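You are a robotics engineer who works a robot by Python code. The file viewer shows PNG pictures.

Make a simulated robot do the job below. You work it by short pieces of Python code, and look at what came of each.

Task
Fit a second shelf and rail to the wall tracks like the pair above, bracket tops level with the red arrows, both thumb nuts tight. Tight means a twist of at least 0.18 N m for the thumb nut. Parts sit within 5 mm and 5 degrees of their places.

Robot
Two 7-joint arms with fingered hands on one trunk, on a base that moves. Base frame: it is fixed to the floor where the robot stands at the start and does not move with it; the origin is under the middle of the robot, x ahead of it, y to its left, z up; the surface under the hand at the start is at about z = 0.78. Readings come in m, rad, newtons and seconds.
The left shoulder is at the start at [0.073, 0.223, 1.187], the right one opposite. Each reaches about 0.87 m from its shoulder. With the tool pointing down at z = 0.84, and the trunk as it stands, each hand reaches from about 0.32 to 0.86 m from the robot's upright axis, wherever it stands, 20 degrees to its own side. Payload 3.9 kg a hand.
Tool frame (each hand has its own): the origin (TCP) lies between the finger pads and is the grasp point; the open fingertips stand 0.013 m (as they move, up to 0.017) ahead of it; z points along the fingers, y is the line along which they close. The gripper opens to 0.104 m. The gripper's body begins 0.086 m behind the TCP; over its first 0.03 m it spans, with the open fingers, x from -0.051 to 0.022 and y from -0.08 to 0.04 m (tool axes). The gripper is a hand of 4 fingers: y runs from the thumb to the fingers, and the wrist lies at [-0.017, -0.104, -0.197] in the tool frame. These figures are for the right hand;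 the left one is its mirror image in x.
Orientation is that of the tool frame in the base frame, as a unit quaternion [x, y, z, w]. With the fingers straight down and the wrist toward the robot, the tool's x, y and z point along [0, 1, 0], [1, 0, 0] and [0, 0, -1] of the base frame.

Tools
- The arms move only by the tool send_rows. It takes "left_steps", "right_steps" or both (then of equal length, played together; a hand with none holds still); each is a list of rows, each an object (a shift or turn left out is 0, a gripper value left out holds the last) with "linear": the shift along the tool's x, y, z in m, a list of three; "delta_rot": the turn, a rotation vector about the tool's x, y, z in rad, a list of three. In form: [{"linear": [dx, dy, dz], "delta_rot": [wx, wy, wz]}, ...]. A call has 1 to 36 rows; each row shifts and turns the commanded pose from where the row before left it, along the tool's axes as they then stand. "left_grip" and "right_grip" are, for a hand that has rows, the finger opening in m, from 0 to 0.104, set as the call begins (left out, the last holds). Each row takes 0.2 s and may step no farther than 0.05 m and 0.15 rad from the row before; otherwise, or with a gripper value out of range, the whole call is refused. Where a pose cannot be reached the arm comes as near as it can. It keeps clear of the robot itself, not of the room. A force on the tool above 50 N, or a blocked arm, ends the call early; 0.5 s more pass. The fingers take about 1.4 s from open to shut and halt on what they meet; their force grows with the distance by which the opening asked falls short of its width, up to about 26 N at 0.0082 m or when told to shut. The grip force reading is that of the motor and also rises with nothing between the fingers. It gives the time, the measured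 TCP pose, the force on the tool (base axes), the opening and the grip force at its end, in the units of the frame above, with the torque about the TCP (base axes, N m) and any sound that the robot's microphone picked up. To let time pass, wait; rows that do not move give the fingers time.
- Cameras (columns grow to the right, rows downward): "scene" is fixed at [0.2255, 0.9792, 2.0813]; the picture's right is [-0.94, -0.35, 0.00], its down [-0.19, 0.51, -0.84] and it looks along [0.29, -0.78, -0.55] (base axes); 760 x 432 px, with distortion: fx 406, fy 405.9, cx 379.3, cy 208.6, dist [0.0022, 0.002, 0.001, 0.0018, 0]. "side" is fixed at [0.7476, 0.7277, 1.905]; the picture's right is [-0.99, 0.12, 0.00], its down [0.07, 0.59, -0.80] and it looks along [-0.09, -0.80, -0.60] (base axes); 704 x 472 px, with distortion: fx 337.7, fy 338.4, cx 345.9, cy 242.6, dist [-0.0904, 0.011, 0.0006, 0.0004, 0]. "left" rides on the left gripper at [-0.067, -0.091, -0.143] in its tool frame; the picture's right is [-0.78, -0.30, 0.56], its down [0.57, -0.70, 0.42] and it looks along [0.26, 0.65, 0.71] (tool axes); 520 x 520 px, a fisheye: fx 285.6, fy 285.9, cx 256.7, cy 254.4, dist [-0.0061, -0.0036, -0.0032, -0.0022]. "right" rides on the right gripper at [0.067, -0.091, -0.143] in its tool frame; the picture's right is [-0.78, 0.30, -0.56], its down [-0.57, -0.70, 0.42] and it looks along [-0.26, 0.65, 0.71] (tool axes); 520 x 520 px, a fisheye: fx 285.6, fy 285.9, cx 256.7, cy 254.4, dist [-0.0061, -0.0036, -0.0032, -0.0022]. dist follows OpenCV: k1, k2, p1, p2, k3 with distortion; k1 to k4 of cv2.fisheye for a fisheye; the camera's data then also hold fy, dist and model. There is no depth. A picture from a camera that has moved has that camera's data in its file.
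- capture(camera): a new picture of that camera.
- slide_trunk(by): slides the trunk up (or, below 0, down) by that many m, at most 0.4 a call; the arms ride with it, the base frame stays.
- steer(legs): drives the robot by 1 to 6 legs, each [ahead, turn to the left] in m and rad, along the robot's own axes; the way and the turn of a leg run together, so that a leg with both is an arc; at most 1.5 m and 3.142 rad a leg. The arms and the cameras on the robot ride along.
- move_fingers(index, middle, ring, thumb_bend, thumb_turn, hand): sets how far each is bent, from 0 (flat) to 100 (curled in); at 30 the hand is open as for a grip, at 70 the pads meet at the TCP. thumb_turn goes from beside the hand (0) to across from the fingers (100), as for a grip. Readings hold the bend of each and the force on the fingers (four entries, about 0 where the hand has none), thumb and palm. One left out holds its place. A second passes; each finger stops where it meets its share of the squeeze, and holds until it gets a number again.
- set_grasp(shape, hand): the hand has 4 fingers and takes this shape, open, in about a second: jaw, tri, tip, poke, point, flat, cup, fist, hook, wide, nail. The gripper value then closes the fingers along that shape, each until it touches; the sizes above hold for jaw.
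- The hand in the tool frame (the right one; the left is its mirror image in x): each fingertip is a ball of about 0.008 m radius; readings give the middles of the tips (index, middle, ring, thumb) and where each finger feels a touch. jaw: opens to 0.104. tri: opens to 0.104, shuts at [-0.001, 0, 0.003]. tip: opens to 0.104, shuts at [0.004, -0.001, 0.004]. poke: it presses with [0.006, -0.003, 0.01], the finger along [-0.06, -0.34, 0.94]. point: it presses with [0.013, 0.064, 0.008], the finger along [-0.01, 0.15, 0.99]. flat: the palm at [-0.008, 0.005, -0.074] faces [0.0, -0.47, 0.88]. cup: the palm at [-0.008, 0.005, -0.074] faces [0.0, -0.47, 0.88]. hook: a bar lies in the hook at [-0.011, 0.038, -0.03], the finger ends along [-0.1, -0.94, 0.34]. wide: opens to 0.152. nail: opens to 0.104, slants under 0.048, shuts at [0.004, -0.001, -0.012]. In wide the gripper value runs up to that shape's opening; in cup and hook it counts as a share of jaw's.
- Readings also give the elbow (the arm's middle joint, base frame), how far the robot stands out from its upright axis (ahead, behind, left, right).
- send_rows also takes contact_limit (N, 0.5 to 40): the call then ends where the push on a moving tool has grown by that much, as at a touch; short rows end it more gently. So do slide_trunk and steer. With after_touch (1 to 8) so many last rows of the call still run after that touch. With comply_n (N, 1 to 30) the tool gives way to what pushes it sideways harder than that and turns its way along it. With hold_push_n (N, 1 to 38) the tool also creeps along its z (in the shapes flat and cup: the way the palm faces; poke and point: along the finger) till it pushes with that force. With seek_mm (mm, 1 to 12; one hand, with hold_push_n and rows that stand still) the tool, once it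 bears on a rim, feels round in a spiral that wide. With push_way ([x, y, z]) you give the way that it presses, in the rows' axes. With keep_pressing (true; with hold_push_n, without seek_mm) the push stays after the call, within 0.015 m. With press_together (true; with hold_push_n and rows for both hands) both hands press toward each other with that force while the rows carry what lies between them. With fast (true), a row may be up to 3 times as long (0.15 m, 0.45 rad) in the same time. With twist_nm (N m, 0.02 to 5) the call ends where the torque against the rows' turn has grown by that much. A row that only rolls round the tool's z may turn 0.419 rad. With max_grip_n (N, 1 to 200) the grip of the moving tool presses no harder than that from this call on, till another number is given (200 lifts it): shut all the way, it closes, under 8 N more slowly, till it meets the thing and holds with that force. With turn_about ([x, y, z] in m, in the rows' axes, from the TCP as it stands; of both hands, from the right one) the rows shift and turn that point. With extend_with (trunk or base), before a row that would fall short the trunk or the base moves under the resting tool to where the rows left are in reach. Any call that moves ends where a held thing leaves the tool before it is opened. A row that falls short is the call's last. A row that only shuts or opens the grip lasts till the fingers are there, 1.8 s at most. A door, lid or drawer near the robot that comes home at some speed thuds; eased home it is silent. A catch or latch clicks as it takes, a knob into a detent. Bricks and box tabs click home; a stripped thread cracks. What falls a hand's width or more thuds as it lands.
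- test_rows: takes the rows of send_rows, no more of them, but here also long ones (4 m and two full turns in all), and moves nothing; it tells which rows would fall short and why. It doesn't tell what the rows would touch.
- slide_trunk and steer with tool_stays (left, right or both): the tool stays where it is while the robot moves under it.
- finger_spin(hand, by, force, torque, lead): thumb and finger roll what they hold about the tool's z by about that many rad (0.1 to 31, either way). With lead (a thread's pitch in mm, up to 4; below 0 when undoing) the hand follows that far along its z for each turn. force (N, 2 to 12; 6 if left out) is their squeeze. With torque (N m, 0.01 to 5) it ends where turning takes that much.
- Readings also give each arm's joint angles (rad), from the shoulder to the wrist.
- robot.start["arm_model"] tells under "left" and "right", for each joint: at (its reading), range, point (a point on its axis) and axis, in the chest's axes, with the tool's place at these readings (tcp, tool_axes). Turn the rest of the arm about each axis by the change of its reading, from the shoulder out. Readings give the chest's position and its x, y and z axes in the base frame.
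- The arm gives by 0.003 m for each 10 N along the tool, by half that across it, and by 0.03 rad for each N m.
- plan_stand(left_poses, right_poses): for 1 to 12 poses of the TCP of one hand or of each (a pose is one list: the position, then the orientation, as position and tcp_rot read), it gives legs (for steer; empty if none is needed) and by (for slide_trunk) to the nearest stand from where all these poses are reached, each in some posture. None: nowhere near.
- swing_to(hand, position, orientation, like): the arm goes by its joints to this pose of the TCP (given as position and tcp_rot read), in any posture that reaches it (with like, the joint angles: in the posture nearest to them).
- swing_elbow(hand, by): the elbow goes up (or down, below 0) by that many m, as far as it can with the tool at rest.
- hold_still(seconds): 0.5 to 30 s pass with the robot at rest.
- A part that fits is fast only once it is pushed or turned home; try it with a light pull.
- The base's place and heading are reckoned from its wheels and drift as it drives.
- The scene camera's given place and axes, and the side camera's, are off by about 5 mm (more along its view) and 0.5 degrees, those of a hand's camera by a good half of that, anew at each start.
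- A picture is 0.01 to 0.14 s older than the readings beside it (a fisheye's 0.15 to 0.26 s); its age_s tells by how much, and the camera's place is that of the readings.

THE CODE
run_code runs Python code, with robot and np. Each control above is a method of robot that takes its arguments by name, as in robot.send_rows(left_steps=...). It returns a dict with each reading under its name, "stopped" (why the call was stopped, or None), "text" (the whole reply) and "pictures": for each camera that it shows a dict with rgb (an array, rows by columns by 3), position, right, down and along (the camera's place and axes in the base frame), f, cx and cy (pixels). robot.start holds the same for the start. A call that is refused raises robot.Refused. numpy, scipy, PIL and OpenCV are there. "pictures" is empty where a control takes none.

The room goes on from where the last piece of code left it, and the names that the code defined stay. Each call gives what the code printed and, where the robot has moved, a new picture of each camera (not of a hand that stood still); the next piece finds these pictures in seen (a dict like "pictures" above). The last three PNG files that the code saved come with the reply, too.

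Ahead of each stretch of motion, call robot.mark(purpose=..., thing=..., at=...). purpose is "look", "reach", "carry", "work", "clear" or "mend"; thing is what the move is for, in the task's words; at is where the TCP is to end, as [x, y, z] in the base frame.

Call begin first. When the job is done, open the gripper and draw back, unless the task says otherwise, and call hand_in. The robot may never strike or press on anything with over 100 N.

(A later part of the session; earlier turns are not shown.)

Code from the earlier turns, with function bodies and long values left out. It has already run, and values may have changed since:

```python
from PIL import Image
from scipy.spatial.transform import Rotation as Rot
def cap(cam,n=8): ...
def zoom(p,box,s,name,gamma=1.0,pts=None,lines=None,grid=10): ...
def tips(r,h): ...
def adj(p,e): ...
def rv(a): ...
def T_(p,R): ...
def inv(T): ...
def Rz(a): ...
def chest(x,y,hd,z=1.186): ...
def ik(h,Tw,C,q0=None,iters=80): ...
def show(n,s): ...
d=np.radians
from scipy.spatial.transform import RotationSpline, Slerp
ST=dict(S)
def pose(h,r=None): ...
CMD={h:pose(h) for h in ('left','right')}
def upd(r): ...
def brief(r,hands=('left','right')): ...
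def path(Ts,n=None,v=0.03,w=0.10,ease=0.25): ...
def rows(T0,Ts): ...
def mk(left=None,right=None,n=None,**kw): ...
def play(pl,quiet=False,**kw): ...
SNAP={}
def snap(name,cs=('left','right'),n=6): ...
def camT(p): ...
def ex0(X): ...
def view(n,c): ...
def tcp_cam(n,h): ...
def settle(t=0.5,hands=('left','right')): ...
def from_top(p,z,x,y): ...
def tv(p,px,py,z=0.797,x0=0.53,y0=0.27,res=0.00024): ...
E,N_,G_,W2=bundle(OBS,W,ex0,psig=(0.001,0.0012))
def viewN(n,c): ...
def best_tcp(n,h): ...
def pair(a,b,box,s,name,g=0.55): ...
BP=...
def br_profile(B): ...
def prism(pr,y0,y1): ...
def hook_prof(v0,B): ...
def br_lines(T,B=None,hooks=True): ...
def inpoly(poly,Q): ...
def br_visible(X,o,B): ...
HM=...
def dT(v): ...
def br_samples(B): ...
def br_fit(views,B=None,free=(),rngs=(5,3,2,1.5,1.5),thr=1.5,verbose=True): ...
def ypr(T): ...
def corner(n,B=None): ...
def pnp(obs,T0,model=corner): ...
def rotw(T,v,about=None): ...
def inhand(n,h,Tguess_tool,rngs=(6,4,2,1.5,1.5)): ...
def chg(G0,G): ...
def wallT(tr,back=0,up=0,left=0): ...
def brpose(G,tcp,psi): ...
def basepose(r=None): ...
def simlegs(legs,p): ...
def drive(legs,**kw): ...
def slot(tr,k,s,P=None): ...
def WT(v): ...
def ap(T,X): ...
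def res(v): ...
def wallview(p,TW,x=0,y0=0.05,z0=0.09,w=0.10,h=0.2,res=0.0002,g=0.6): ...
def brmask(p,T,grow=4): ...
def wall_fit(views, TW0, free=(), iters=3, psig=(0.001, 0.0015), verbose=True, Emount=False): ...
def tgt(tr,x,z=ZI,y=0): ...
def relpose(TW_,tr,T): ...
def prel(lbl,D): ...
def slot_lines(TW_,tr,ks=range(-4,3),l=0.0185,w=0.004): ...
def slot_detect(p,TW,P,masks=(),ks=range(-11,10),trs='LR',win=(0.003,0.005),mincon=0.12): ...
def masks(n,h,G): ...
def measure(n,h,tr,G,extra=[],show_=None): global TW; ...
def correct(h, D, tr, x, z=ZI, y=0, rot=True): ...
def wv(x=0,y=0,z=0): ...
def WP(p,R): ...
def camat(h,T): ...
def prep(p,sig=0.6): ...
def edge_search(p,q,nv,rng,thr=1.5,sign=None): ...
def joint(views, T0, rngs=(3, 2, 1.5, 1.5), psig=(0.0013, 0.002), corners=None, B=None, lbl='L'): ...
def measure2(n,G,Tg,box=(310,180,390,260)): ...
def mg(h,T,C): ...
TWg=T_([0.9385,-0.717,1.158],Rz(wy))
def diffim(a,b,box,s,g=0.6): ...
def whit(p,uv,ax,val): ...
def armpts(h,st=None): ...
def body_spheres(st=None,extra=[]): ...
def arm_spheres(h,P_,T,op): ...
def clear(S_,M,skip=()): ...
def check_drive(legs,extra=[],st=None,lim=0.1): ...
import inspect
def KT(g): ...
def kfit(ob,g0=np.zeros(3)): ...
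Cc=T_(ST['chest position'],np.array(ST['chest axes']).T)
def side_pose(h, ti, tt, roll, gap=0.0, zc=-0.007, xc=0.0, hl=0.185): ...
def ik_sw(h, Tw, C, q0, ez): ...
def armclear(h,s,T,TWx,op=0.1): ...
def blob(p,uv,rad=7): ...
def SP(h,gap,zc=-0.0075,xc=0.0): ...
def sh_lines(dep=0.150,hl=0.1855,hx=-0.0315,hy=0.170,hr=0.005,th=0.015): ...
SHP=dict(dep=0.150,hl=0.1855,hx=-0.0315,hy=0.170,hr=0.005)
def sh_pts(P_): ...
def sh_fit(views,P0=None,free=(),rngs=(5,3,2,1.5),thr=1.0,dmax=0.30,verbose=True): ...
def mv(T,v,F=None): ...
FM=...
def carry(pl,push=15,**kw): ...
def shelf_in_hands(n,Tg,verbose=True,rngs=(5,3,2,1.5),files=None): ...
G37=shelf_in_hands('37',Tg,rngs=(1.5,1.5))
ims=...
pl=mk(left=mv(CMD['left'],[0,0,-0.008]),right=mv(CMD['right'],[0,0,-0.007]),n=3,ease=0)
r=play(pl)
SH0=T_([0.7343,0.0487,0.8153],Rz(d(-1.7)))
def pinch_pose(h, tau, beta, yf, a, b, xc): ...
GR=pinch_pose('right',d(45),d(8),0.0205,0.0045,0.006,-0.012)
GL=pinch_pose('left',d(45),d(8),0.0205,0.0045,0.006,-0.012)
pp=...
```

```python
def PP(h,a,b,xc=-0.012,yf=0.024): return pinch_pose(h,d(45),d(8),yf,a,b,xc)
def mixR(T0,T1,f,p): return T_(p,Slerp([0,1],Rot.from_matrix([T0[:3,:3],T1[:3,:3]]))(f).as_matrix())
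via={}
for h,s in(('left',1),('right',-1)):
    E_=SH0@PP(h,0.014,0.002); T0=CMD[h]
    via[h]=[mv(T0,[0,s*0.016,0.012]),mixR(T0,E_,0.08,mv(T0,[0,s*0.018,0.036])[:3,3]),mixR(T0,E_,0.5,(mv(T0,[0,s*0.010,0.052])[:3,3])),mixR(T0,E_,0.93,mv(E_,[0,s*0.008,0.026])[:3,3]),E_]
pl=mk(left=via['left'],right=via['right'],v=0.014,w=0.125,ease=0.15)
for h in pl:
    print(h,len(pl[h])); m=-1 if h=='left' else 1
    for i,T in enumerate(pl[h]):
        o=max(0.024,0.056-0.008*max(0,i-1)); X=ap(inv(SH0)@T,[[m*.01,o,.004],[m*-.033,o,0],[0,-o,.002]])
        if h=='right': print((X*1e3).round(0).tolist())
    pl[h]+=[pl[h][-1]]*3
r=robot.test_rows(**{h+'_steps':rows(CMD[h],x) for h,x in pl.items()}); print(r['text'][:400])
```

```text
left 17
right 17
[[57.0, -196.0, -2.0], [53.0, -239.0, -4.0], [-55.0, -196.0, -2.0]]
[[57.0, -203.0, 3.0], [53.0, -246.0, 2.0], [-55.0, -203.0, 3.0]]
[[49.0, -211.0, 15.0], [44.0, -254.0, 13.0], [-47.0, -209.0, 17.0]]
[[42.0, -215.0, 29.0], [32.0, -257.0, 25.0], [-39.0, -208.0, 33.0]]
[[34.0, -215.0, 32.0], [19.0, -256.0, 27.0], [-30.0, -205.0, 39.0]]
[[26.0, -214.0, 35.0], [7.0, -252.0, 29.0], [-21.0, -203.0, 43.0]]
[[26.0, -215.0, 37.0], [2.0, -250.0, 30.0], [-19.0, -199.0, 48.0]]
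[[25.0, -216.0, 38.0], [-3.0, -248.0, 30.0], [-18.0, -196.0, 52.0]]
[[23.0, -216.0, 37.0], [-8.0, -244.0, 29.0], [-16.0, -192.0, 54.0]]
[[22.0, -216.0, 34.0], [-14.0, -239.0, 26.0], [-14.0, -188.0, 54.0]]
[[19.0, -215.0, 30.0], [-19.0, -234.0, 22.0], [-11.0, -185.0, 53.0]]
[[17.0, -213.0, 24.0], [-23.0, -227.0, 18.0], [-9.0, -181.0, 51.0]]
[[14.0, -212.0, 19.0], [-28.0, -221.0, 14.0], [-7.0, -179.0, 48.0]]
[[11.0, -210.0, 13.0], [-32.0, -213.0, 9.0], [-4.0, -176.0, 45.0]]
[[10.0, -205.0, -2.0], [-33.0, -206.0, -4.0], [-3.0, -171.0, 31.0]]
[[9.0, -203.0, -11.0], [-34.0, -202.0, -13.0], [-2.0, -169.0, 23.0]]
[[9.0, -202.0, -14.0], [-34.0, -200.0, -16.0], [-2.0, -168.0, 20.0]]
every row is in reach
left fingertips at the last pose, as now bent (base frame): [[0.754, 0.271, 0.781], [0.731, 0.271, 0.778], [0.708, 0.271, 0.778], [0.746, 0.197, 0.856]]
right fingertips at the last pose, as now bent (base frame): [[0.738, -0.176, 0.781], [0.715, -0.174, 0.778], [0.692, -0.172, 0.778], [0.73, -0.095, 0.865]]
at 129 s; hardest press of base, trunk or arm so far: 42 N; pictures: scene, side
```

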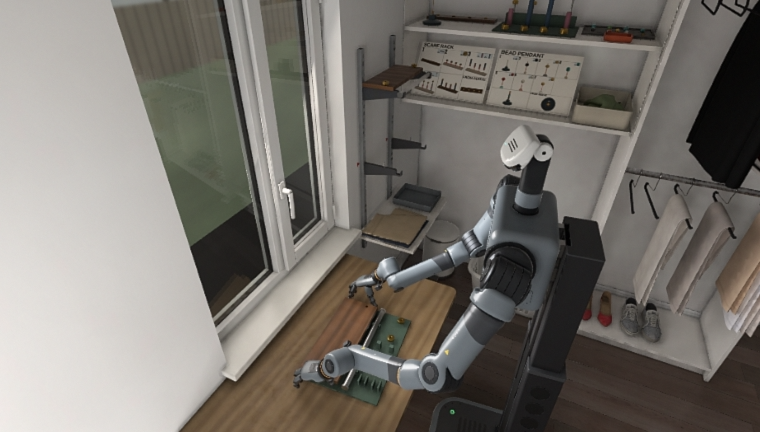

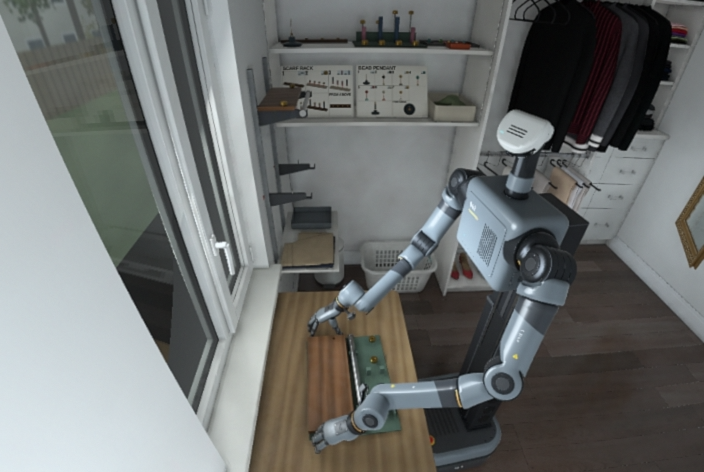

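```python
robot.mark(purpose='mend',thing='shelf',at=pl['left'][-1][:3,3].tolist())
r=play({h:x[:3] for h,x in pl.items()},quiet=True); print(r['stopped'],r['left_finger forces'],r['right_finger forces'])
if not r['stopped']:
    r=play({h:x[3:] for h,x in pl.items()},left_grip=0.032,right_grip=0.032)
    for h in pl: print(h,r[h+'_fingertips'],r[h+'_bend'],(ap(inv(SH0),tips(r,h))*1e3).round(1).tolist())
    L,R=snap('40')
    ln=[ap(SH0,np.concatenate([np.linspace(x[i],x[i+1],5) for i in range(len(x)-1)])) for x in sh_lines(**SHP)]
    zoom(L,(0,0,520,520),2,'a.png',0.55,lines=ln,pts=tips(r,'left'),grid=40); zoom(R,(0,0,520,520),2,'b.png',0.6,lines=ln,pts=tips(r,'right'),grid=40)
```

```text
None [0.1, 0.0, 0.1, 0.0, 0.0, 0.0] [0.0, 0.0, 0.0, 0.0, 0.0, 0.0]
t 133.9 stopped: None | base [0.1372, -0.0326, 0.039] chest [0.1363, -0.0316, 1.3964]
left [0.7403, 0.2355, 0.8205] dev [2.3 0.2 0.6] [0.3 0.2 0.2] F [0.4, 0.8, -0.2] M [-0.02, -0.02, 0.04] open 0.0338 grip 0.0 ff [0.1, 0.0, 0.0, 0.0, 0.0, 0.0] q [ 0.54  0.28 -0.27  0.78  0.58 -1.14  1.66]
right [0.7296, -0.1383, 0.8214] dev [ 2.6 -0.5  1.5] [-0.1  0.1  0.2] F [0.1, 0.1, 0.0] M [-0.02, 0.04, 0.0] open 0.0334 grip 0.0 ff [0.0, 0.0, 0.0, 0.1, 0.1, 0.0] q [ 0.41  0.21 -0.5   1.06  0.46 -1.17  2.15]
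   left_mean force : [0.41, -0.09, 0.15]
   right_mean force : [-0.29, -0.14, -0.09]
   left joints allow a turn about the tool's z of : [1.047, -0.175]
   right joints allow a turn about the tool's z of : [0.698, -2.094]
   hardest press of base, trunk or arm so far : 42 N
   stops so far : 1
left [[-0.01, 0.0246, 0.0039], [0.0115, 0.0229, 0.0024], [0.0321, 0.0239, 0.0005], [0.001, -0.0247, 0.0029]] [58.0, 58.0, 58.0, 57.0, 100.0] [[11.0, 202.4, -14.0], [-10.5, 200.2, -13.9], [-31.2, 200.3, -15.3], [-0.2, 167.4, 20.6]]
right [[0.0087, 0.0238, 0.0044], [-0.0117, 0.0241, 0.0044], [-0.0319, 0.0239, 0.0005], [0.0006, -0.0245, 0.0017]] [58.0, 58.0, 58.0, 57.0, 100.0] [[10.0, -201.7, -12.9], [-10.2, -199.9, -15.1], [-30.7, -200.4, -14.2], [1.8, -168.6, 22.3]]
at 134 s; hardest press of base, trunk or arm so far: 42 N; pictures: scene, right, left, side, a.png, b.png
```

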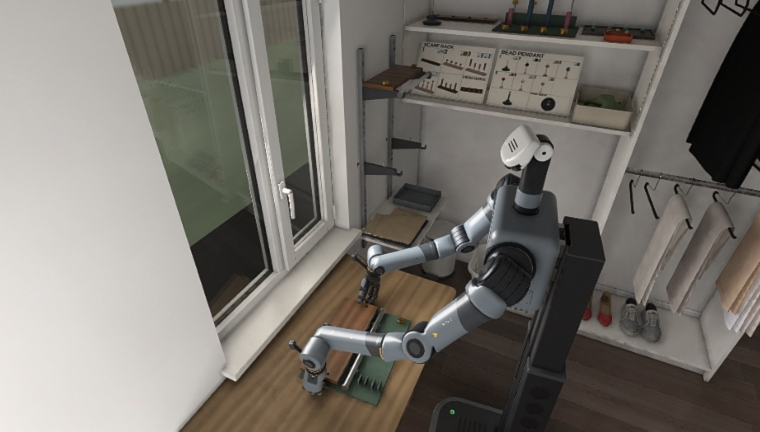

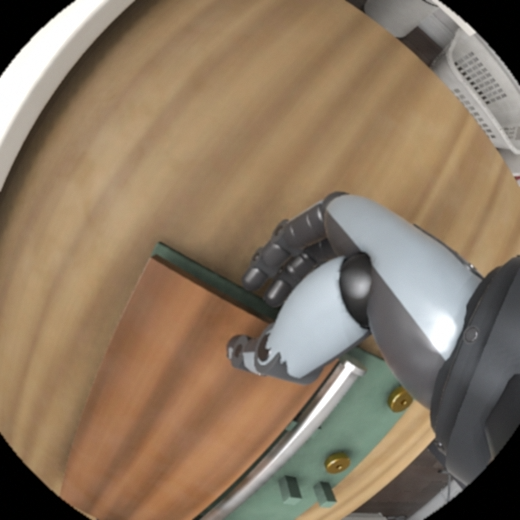

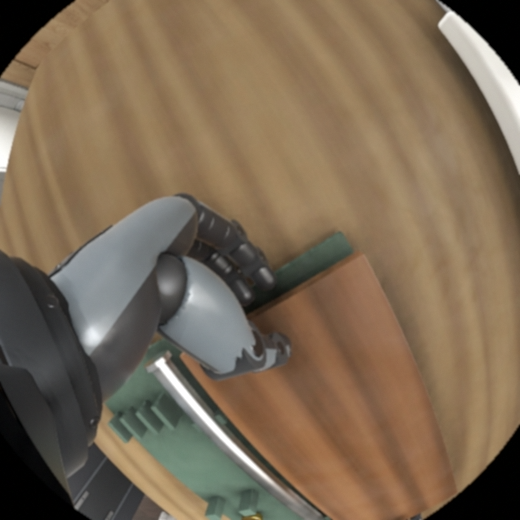

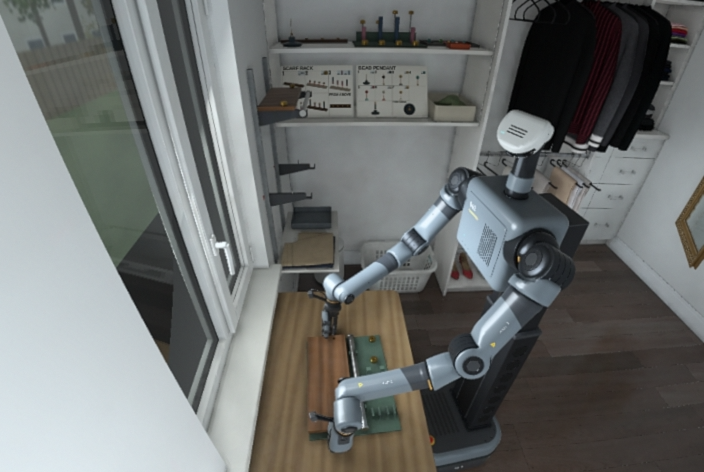

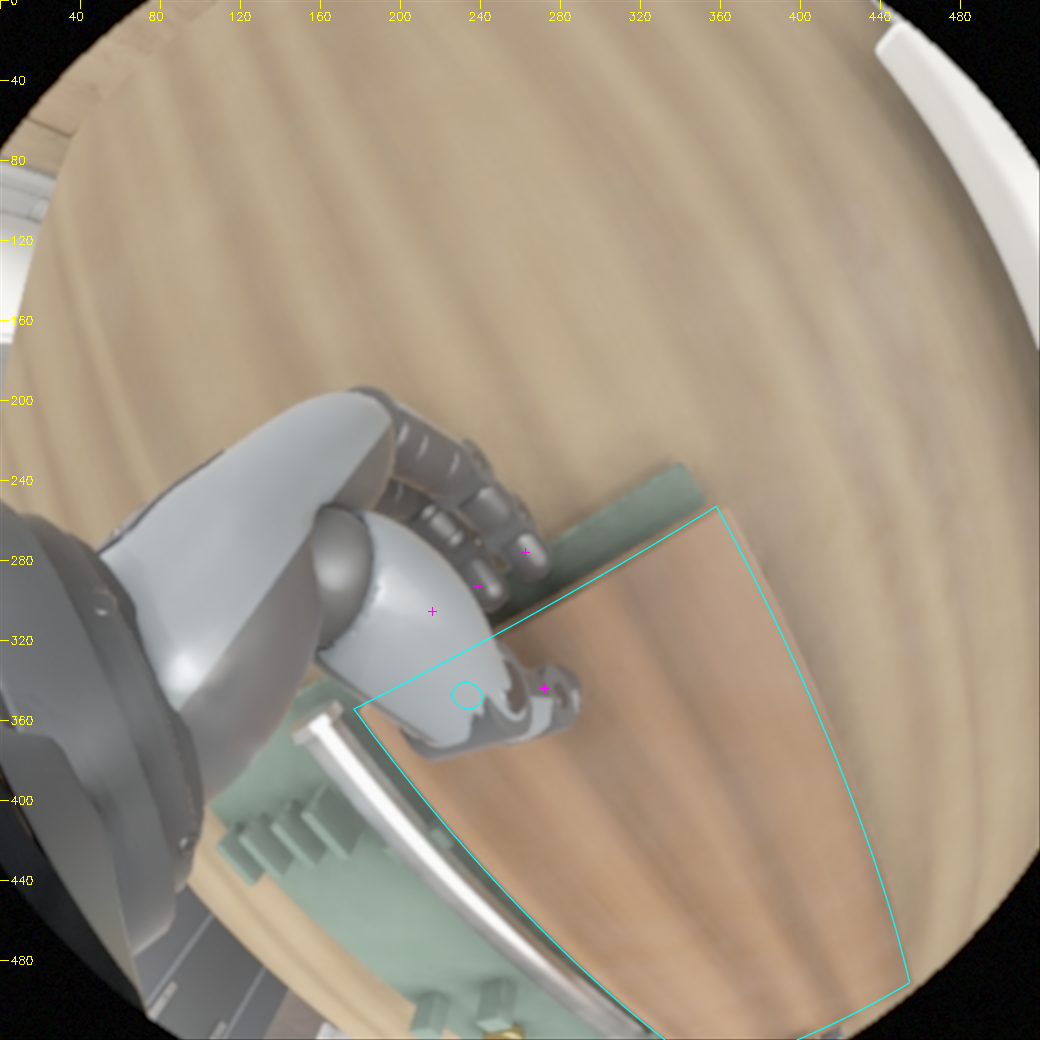

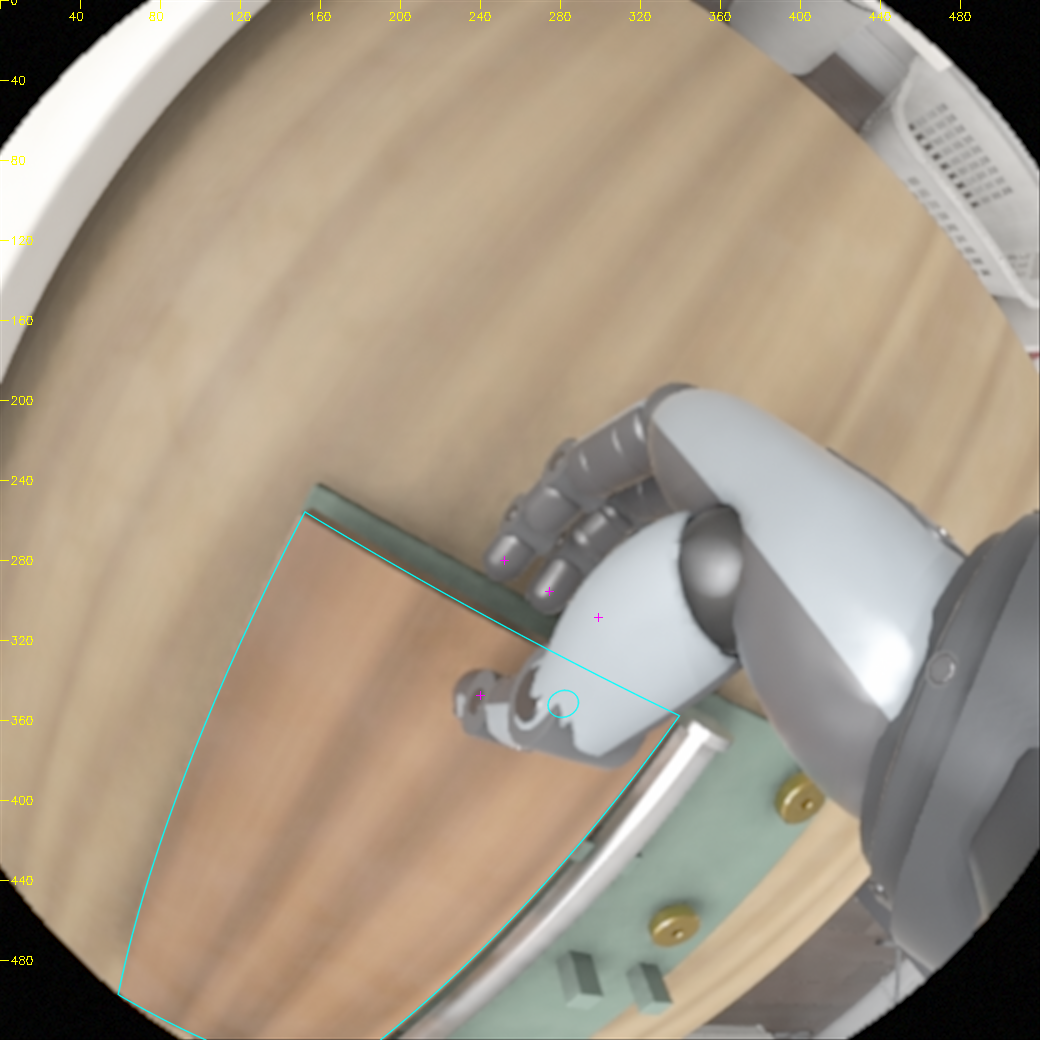

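```python
FM['right']=[(238,280),(252,250),(285,215),(335,190),(400,260),(345,345),(322,380),(305,388),(232,372),(222,350),(235,330),(262,333),(268,312),(258,296)]
FM['left']=[(513.4-x+3,y-3) for x,y in FM['right']]
def shelf_in_hands(n,Tg,verbose=True,rngs=(5,3,2,1.5),files=None,skip=('hole',),dmax=0.5):
    o={}
    for h in('left','right'):
        p=view(n,h); Tc=tcp_cam(n,h); Ts,_=sh_fit([dict(p=p,T=Tc@inv(Tg[h]),gid=0,mask=[HM[h],FM[h]],skip=skip,dmax=dmax)],verbose=verbose,rngs=rngs); G_=inv(Ts[0])@Tc; o[h]=G_
        if verbose: print(h,'shelf',Ts[0][:3,3].round(4),ypr(Ts[0]),'TCP in shelf',(G_[:3,3]*1e3).round(1),'tips',(ap(G_,SNAP[n]['st'][h+'_fingertips'])*1e3).round(1).tolist())
        if files: zoom(p,(40,200,400,520) if h=='right' else (120,200,480,520),3,files[h=='right'],0.55,lines=[ap(Ts[0],np.concatenate([np.linspace(x[i],x[i+1],5) for i in range(len(x)-1)])) for x in sh_lines(**SHP)],pts=ap(Tc,SNAP[n]['st'][h+'_fingertips']),grid=20)
    return o
G40=shelf_in_hands('40',{'left':inv(SH0@T_([0.003,0.001,0],np.eye(3)))@tcp_cam('40','left'),'right':inv(SH0)@tcp_cam('40','right')},rngs=(3,2,1.5),files=('a.png','b.png'))
sd=adj(cap('side',4),E['side']); scn=adj(cap('scene',4),E['scene'])
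cp=[L['position'],R['position']]; cp+= [c+[0.052,0,0] for c in cp]
Image.fromarray(np.hstack([zoom(sd,(280,390,380,460),7,None,0.7,pts=cp),zoom(sd,(280,260,380,330),7,None,0.7,pts=cp)])).save('c.png')
```

```text
fit n [{np.str_('back'): 67, np.str_('hole'): 0, np.str_('front'): 48, np.str_('end'): 13}] med 0.07 {}
left shelf [0.7373 0.0508 0.8165] [-1.9   1.47  0.17] TCP in shelf [ -2.9 185.    4.9] tips [[8.1, 200.5, -14.1], [-13.4, 198.3, -14.5], [-34.1, 198.4, -16.5], [-4.0, 165.6, 20.4]]
fit n [{np.str_('back'): 57, np.str_('hole'): 0, np.str_('front'): 46, np.str_('end'): 13}] med 0.06 {}
right shelf [0.7342 0.0499 0.8166] [-1.75 -0.7   0.31] TCP in shelf [   0.8 -190.1    4.1] tips [[9.8, -204.8, -15.0], [-10.4, -203.1, -16.9], [-30.9, -203.7, -15.8], [1.9, -171.5, 20.1]]
at 134 s; hardest press of base, trunk or arm so far: 42 N; pictures: a.png, b.png, c.png
```

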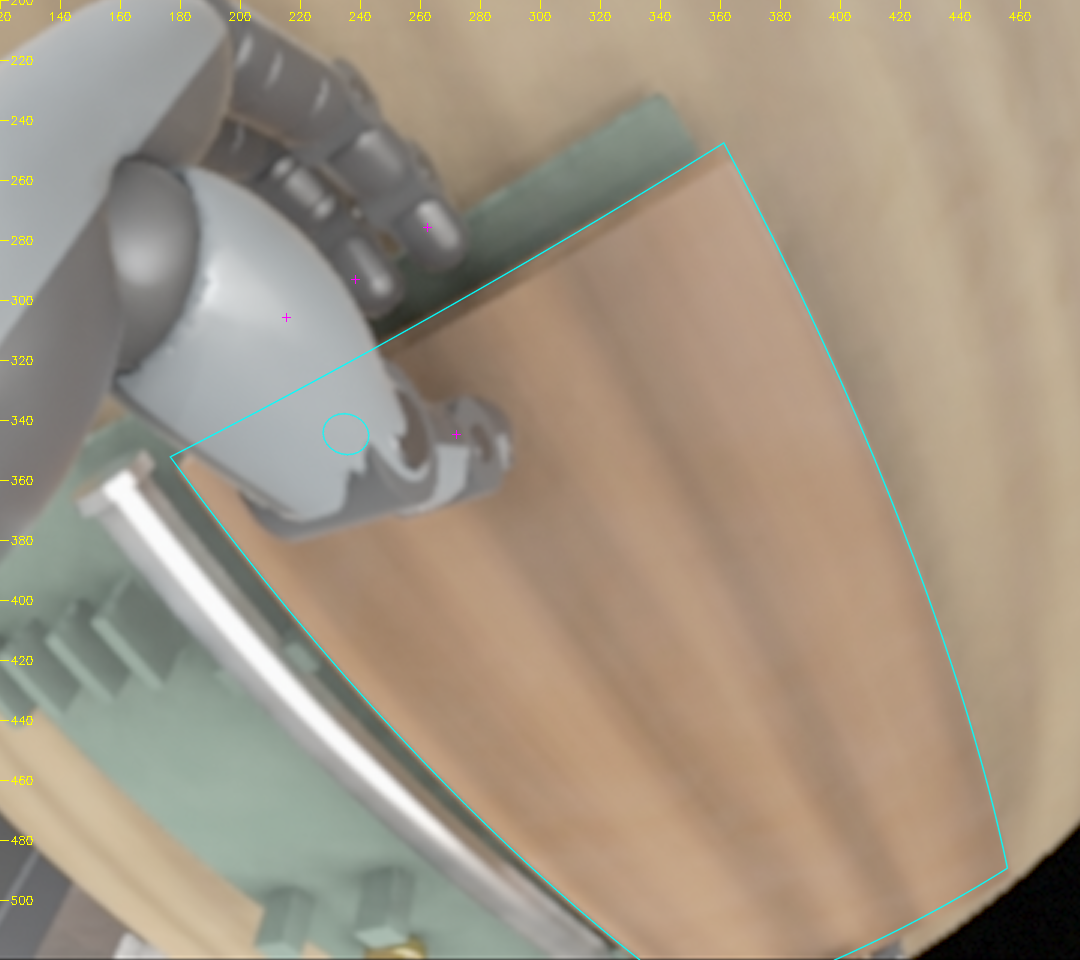

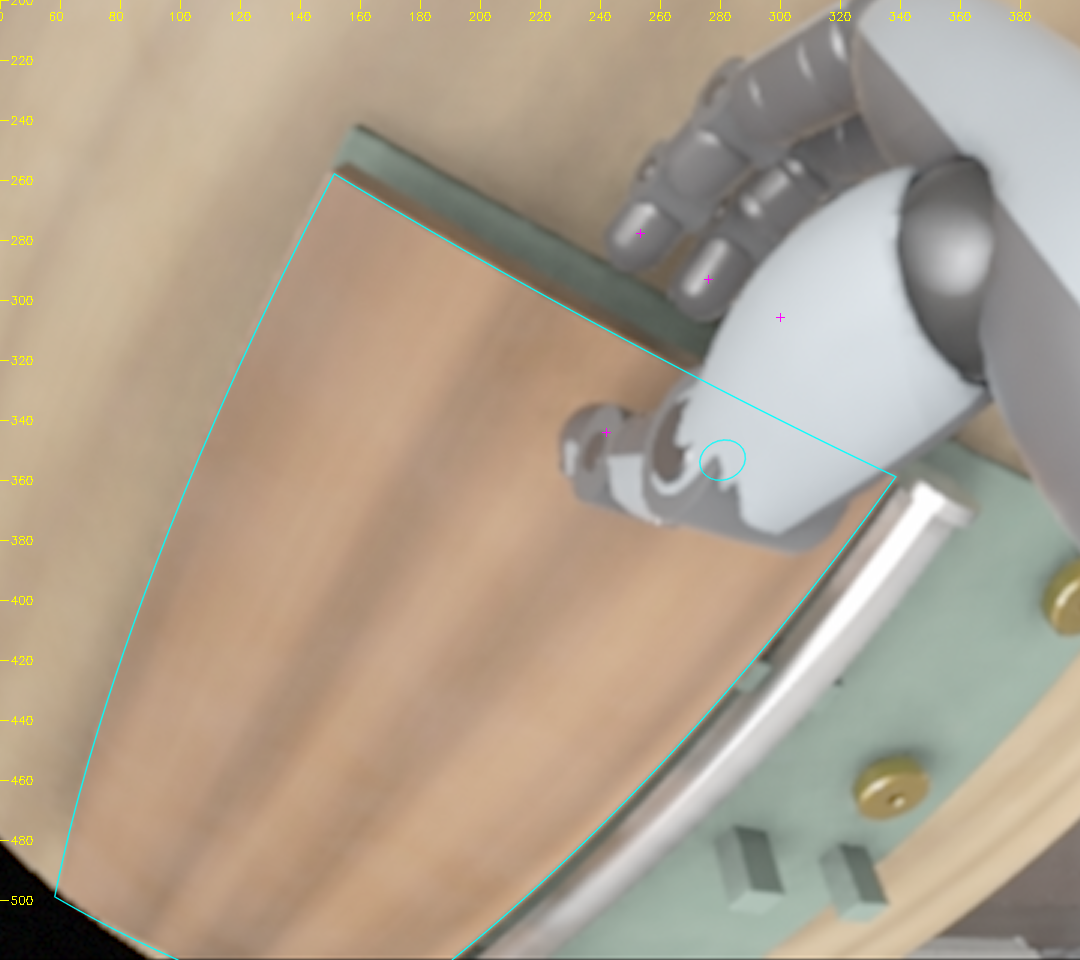

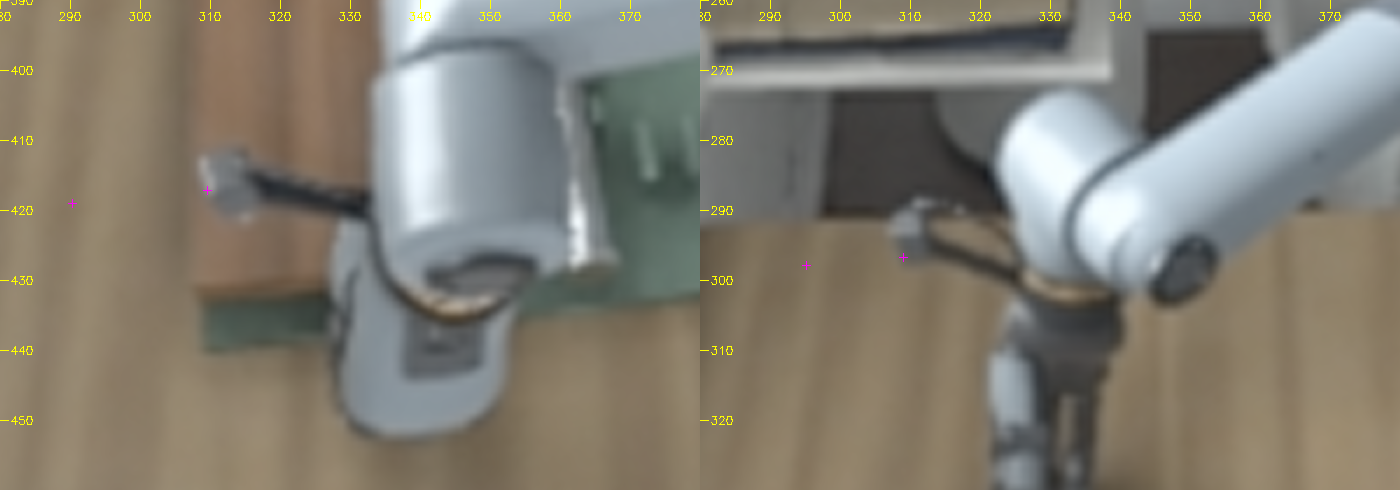

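```python
SHP['th']=0.015
def sh_pts(P_):
    a=P_['dep']/2; X=[];D=[];K_=[]
    for z,sf in((0,''),(-P_['th'],'b')):
        for k,sx in (('front',-1),('back',1)):
            for t in np.linspace(-0.98,0.98,70): X.append([sx*a,t*P_['hl'],z]); D.append([0,1,0]); K_.append(k+sf)
        for s in(-1,1):
            for t in np.linspace(-0.97,0.97,44): X.append([t*a,s*P_['hl'],z]); D.append([1,0,0]); K_.append('end'+sf)
    for s in(-1,1):
        for t in np.linspace(0,2*np.pi,20,endpoint=False): X.append([P_['hx']+P_['hr']*np.cos(t),s*P_['hy']+P_['hr']*np.sin(t),0]); D.append([-np.sin(t),np.cos(t),0]); K_.append('hole')
    return np.array(X),np.array(D),np.array(K_)
src=inspect.getsource(sh_fit).replace("for k in v.get('skip',[]): ok&=K_!=k","""for k in v.get('skip',[]): ok&=K_!=k
            c_=ap(inv(T),[p['position']])[0]; ok&=~((K_=='frontb')&(c_[0]>-0.095))&~((K_=='backb')&(c_[0]<0.095))&~((K_=='endb')&(c_[1]*np.sign(X[:,1])<0.205))""")
exec(src)
def sh_lines(dep=0.150,hl=0.185,hx=-0.032,hy=0.170,hr=0.005,th=0.015):
    a=dep/2; t=np.linspace(0,2*np.pi,25)
    return [np.array([[-a,-hl,0],[-a,hl,0]]),np.array([[a,-hl,0],[a,hl,0]])]+[np.array([[-a,s*hl,z],[a,s*hl,z]]) for s in(-1,1) for z in (0,-th)]+[np.c_[hx+hr*np.cos(t),s*hy+hr*np.sin(t),0*t] for s in(-1,1)]
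G40=shelf_in_hands('40',{'left':T_([0,0.0035,0],np.eye(3))@G40['left'],'right':G40['right']},rngs=(2,1.5,1.2),files=('a.png','b.png'))
vs=[dict(p=view('40',h),T=tcp_cam('40',h)@inv(G40[h]),gid=h,mask=[HM[h],FM[h]],skip=['hole'],dmax=0.5) for h in CMD]
Ts,P_=sh_fit(vs,free=('th',),rngs=(1.5,1.2))
for h in CMD: print(h,(ap(inv(Ts[h])@tcp_cam('40',h),ST[h+'_fingertips'])*1e3).round(1).tolist(),ypr(Ts[h]))
```

```text
fit n [{np.str_('end'): 22, np.str_('hole'): 0, np.str_('frontb'): 0, np.str_('backb'): 0, np.str_('endb'): 21, np.str_('back'): 68, np.str_('front'): 47}] med 0.08 {}
left shelf [0.7372 0.047  0.8163] [-1.9   1.59  0.21] TCP in shelf [ -3.  188.9   4.9] tips [[8.0, 204.3, -14.1], [-13.5, 202.1, -14.5], [-34.1, 202.2, -16.5], [-4.1, 169.4, 20.4]]
fit n [{np.str_('end'): 19, np.str_('hole'): 0, np.str_('frontb'): 0, np.str_('backb'): 0, np.str_('endb'): 20, np.str_('back'): 57, np.str_('front'): 46}] med 0.09 {}
right shelf [0.734  0.0495 0.8173] [-1.75 -1.48  0.27] TCP in shelf [   1.1 -189.6    3.3] tips [[9.8, -204.3, -15.9], [-10.4, -202.6, -17.6], [-30.9, -203.2, -16.1], [2.4, -171.0, 19.3]]
fit n [{np.str_('end'): 23, np.str_('hole'): 0, np.str_('frontb'): 0, np.str_('backb'): 0, np.str_('endb'): 21, np.str_('back'): 68, np.str_('front'): 47}, {np.str_('end'): 19, np.str_('hole'): 0, np.str_('frontb'): 0, np.str_('backb'): 0, np.str_('endb'): 20, np.str_('back'): 56, np.str_('front'): 46}] med 0.08 {'th': np.float64(0.0159)}
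left [[7.9, 204.6, -13.6], [-13.6, 202.4, -14.2], [-34.2, 202.5, -16.4], [-4.6, 169.7, 20.8]] [-1.9   2.22  0.19]
right [[9.8, -204.6, -15.3], [-10.4, -202.9, -17.2], [-30.9, -203.5, -15.9], [2.1, -171.3, 19.8]] [-1.76 -1.    0.3 ]
at 134 s; hardest press of base, trunk or arm so far: 42 N; pictures: a.png, b.png
```

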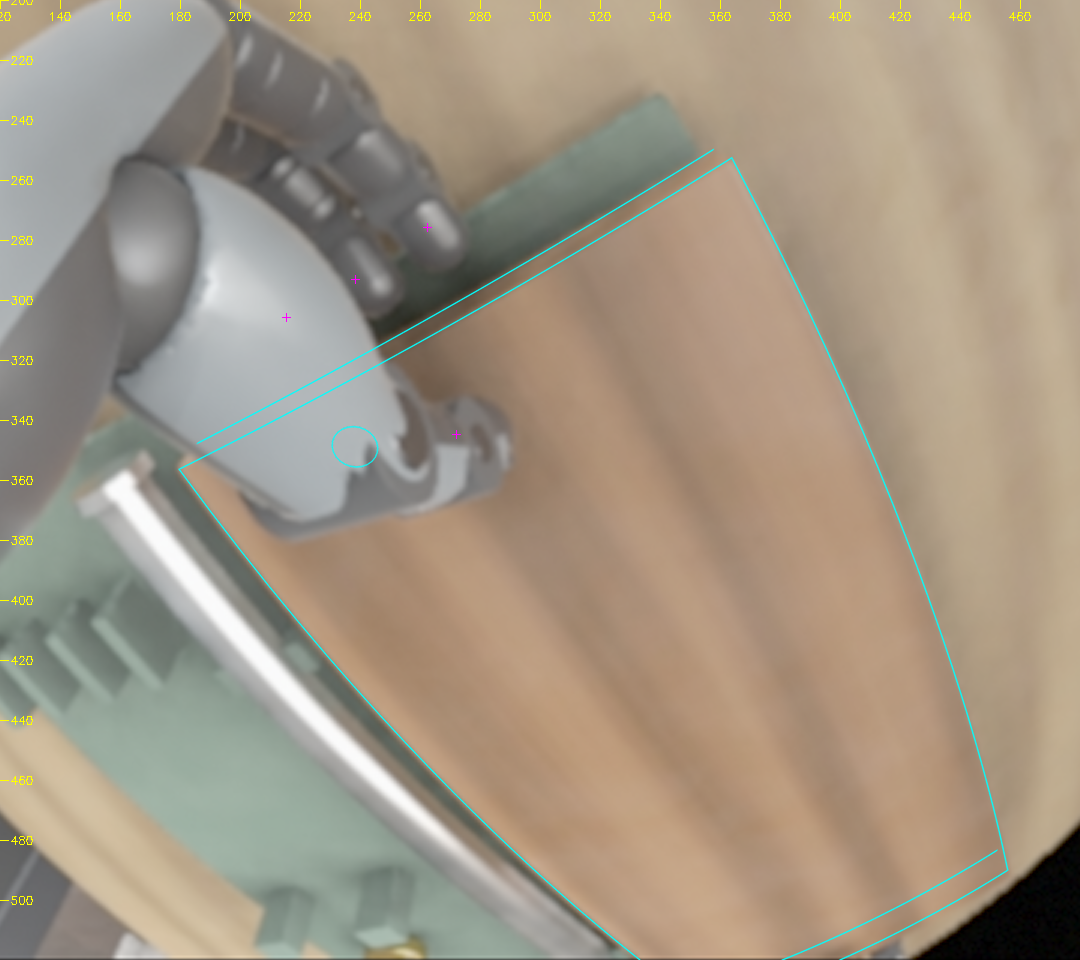

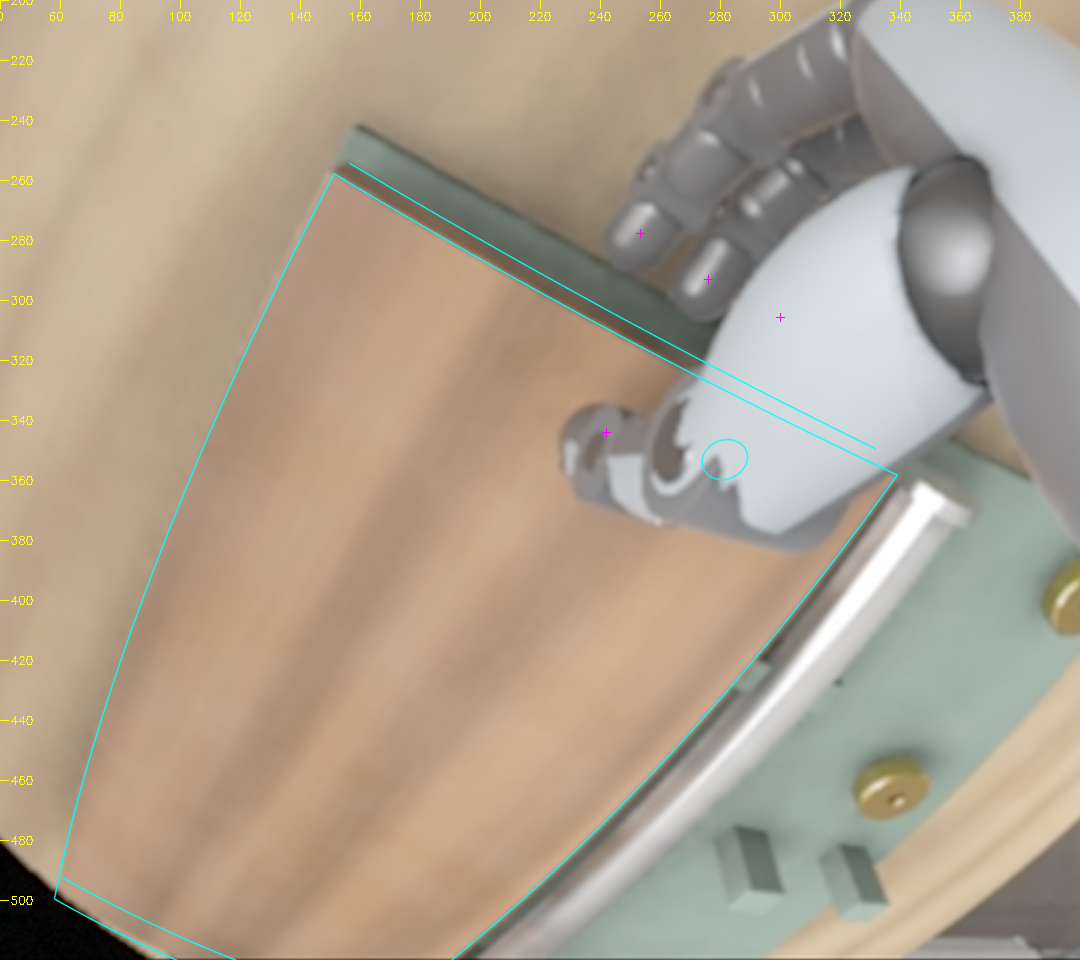

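```python
SHP['th']=0.016
SH0=T_([0.7355,0.0485,0.816],Rz(d(-1.8)))
tl=[mv(CMD['left'],[0.0008,-0.005,-0.0062]),mv(CMD['left'],[0.001,-0.0112,-0.0068])]; tr=[mv(CMD['right'],[-0.001,0.005,-0.0052]),mv(CMD['right'],[-0.0015,0.0115,-0.0057])]
robot.mark(purpose='reach',thing='shelf',at=tl[-1][:3,3].tolist())
pl=mk(left=tl,right=tr,n=4,ease=0)
for h in pl: pl[h]+=[pl[h][-1]]*2
r=play(pl,contact_limit=3)
L,R=snap('41',n=4); G41=shelf_in_hands('41',{h:inv(tcp_cam('40',h)@inv(G40[h]))@tcp_cam('41',h) for h in CMD},rngs=(2.5,1.5,1.2),files=('a.png','b.png'))
```

```text
t 135.3 stopped: stopped in row 4 (left hand): the force on the tool changed by as much as was asked; the commanded pose now lies on the row's line, as far along as the tool got | base [0.1372, -0.0326, 0.039] chest [0.1361, -0.0316, 1.3962]
left [0.7395, 0.2308, 0.8164] dev [0.8 6.7 3.3] [0.3 0.2 0.2] F [-0.3, 0.1, 2.0] M [0.0, 0.04, 0.02] open 0.0333 grip 0.0 ff [0.0, 1.6, 0.0, 0.0, 0.0, 0.0] q [ 0.56  0.26 -0.28  0.74  0.58 -1.12  1.66]
right [0.7273, -0.1324, 0.8159] dev [ 1.5 -6.2  1.7] [-0.1  0.2  0.1] F [-0.3, 0.3, 1.1] M [-0.02, -0.01, -0.02] open 0.0331 grip 0.1 ff [0.1, 0.1, 0.1, 0.1, 0.1, 0.0] q [ 0.41  0.19 -0.51  1.03  0.45 -1.15  2.15]
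   left_touch : [None, [0.0115, 0.0322, 0.0061], None, None]
   left joints allow a turn about the tool's z of : [1.047, -0.175]
   right joints allow a turn about the tool's z of : [0.524, -2.094]
   hardest press of base, trunk or arm so far : 42 N
   stops so far : 1
   stopped in row 4 (left hand) : the force on the tool changed by as much as was asked; the commanded pose now lies on the row's line, as far along as the tool got
fit n [{np.str_('end'): 20, np.str_('hole'): 0, np.str_('frontb'): 0, np.str_('backb'): 0, np.str_('endb'): 20, np.str_('back'): 66, np.str_('front'): 47}] med 0.1 {}
left shelf [0.7351 0.0458 0.8166] [-2.    1.55  0.06] TCP in shelf [ -1.8 184.7   0.1] tips [[9.3, 200.2, -18.8], [-11.5, 197.6, -20.8], [-32.9, 198.1, -21.2], [-2.0, 165.8, 16.0]]
fit n [{np.str_('end'): 20, np.str_('hole'): 0, np.str_('frontb'): 0, np.str_('backb'): 0, np.str_('endb'): 20, np.str_('back'): 56, np.str_('front'): 45}] med 0.07 {}
right shelf [0.7336 0.05   0.8171] [-1.75 -0.68  0.26] TCP in shelf [  -0.2 -184.6   -1.7] tips [[8.8, -199.3, -20.8], [-11.5, -197.5, -22.7], [-32.0, -198.2, -21.5], [0.8, -166.0, 14.4]]
at 135 s; hardest press of base, trunk or arm so far: 42 N; pictures: scene, right, left, side, a.png, b.png
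```

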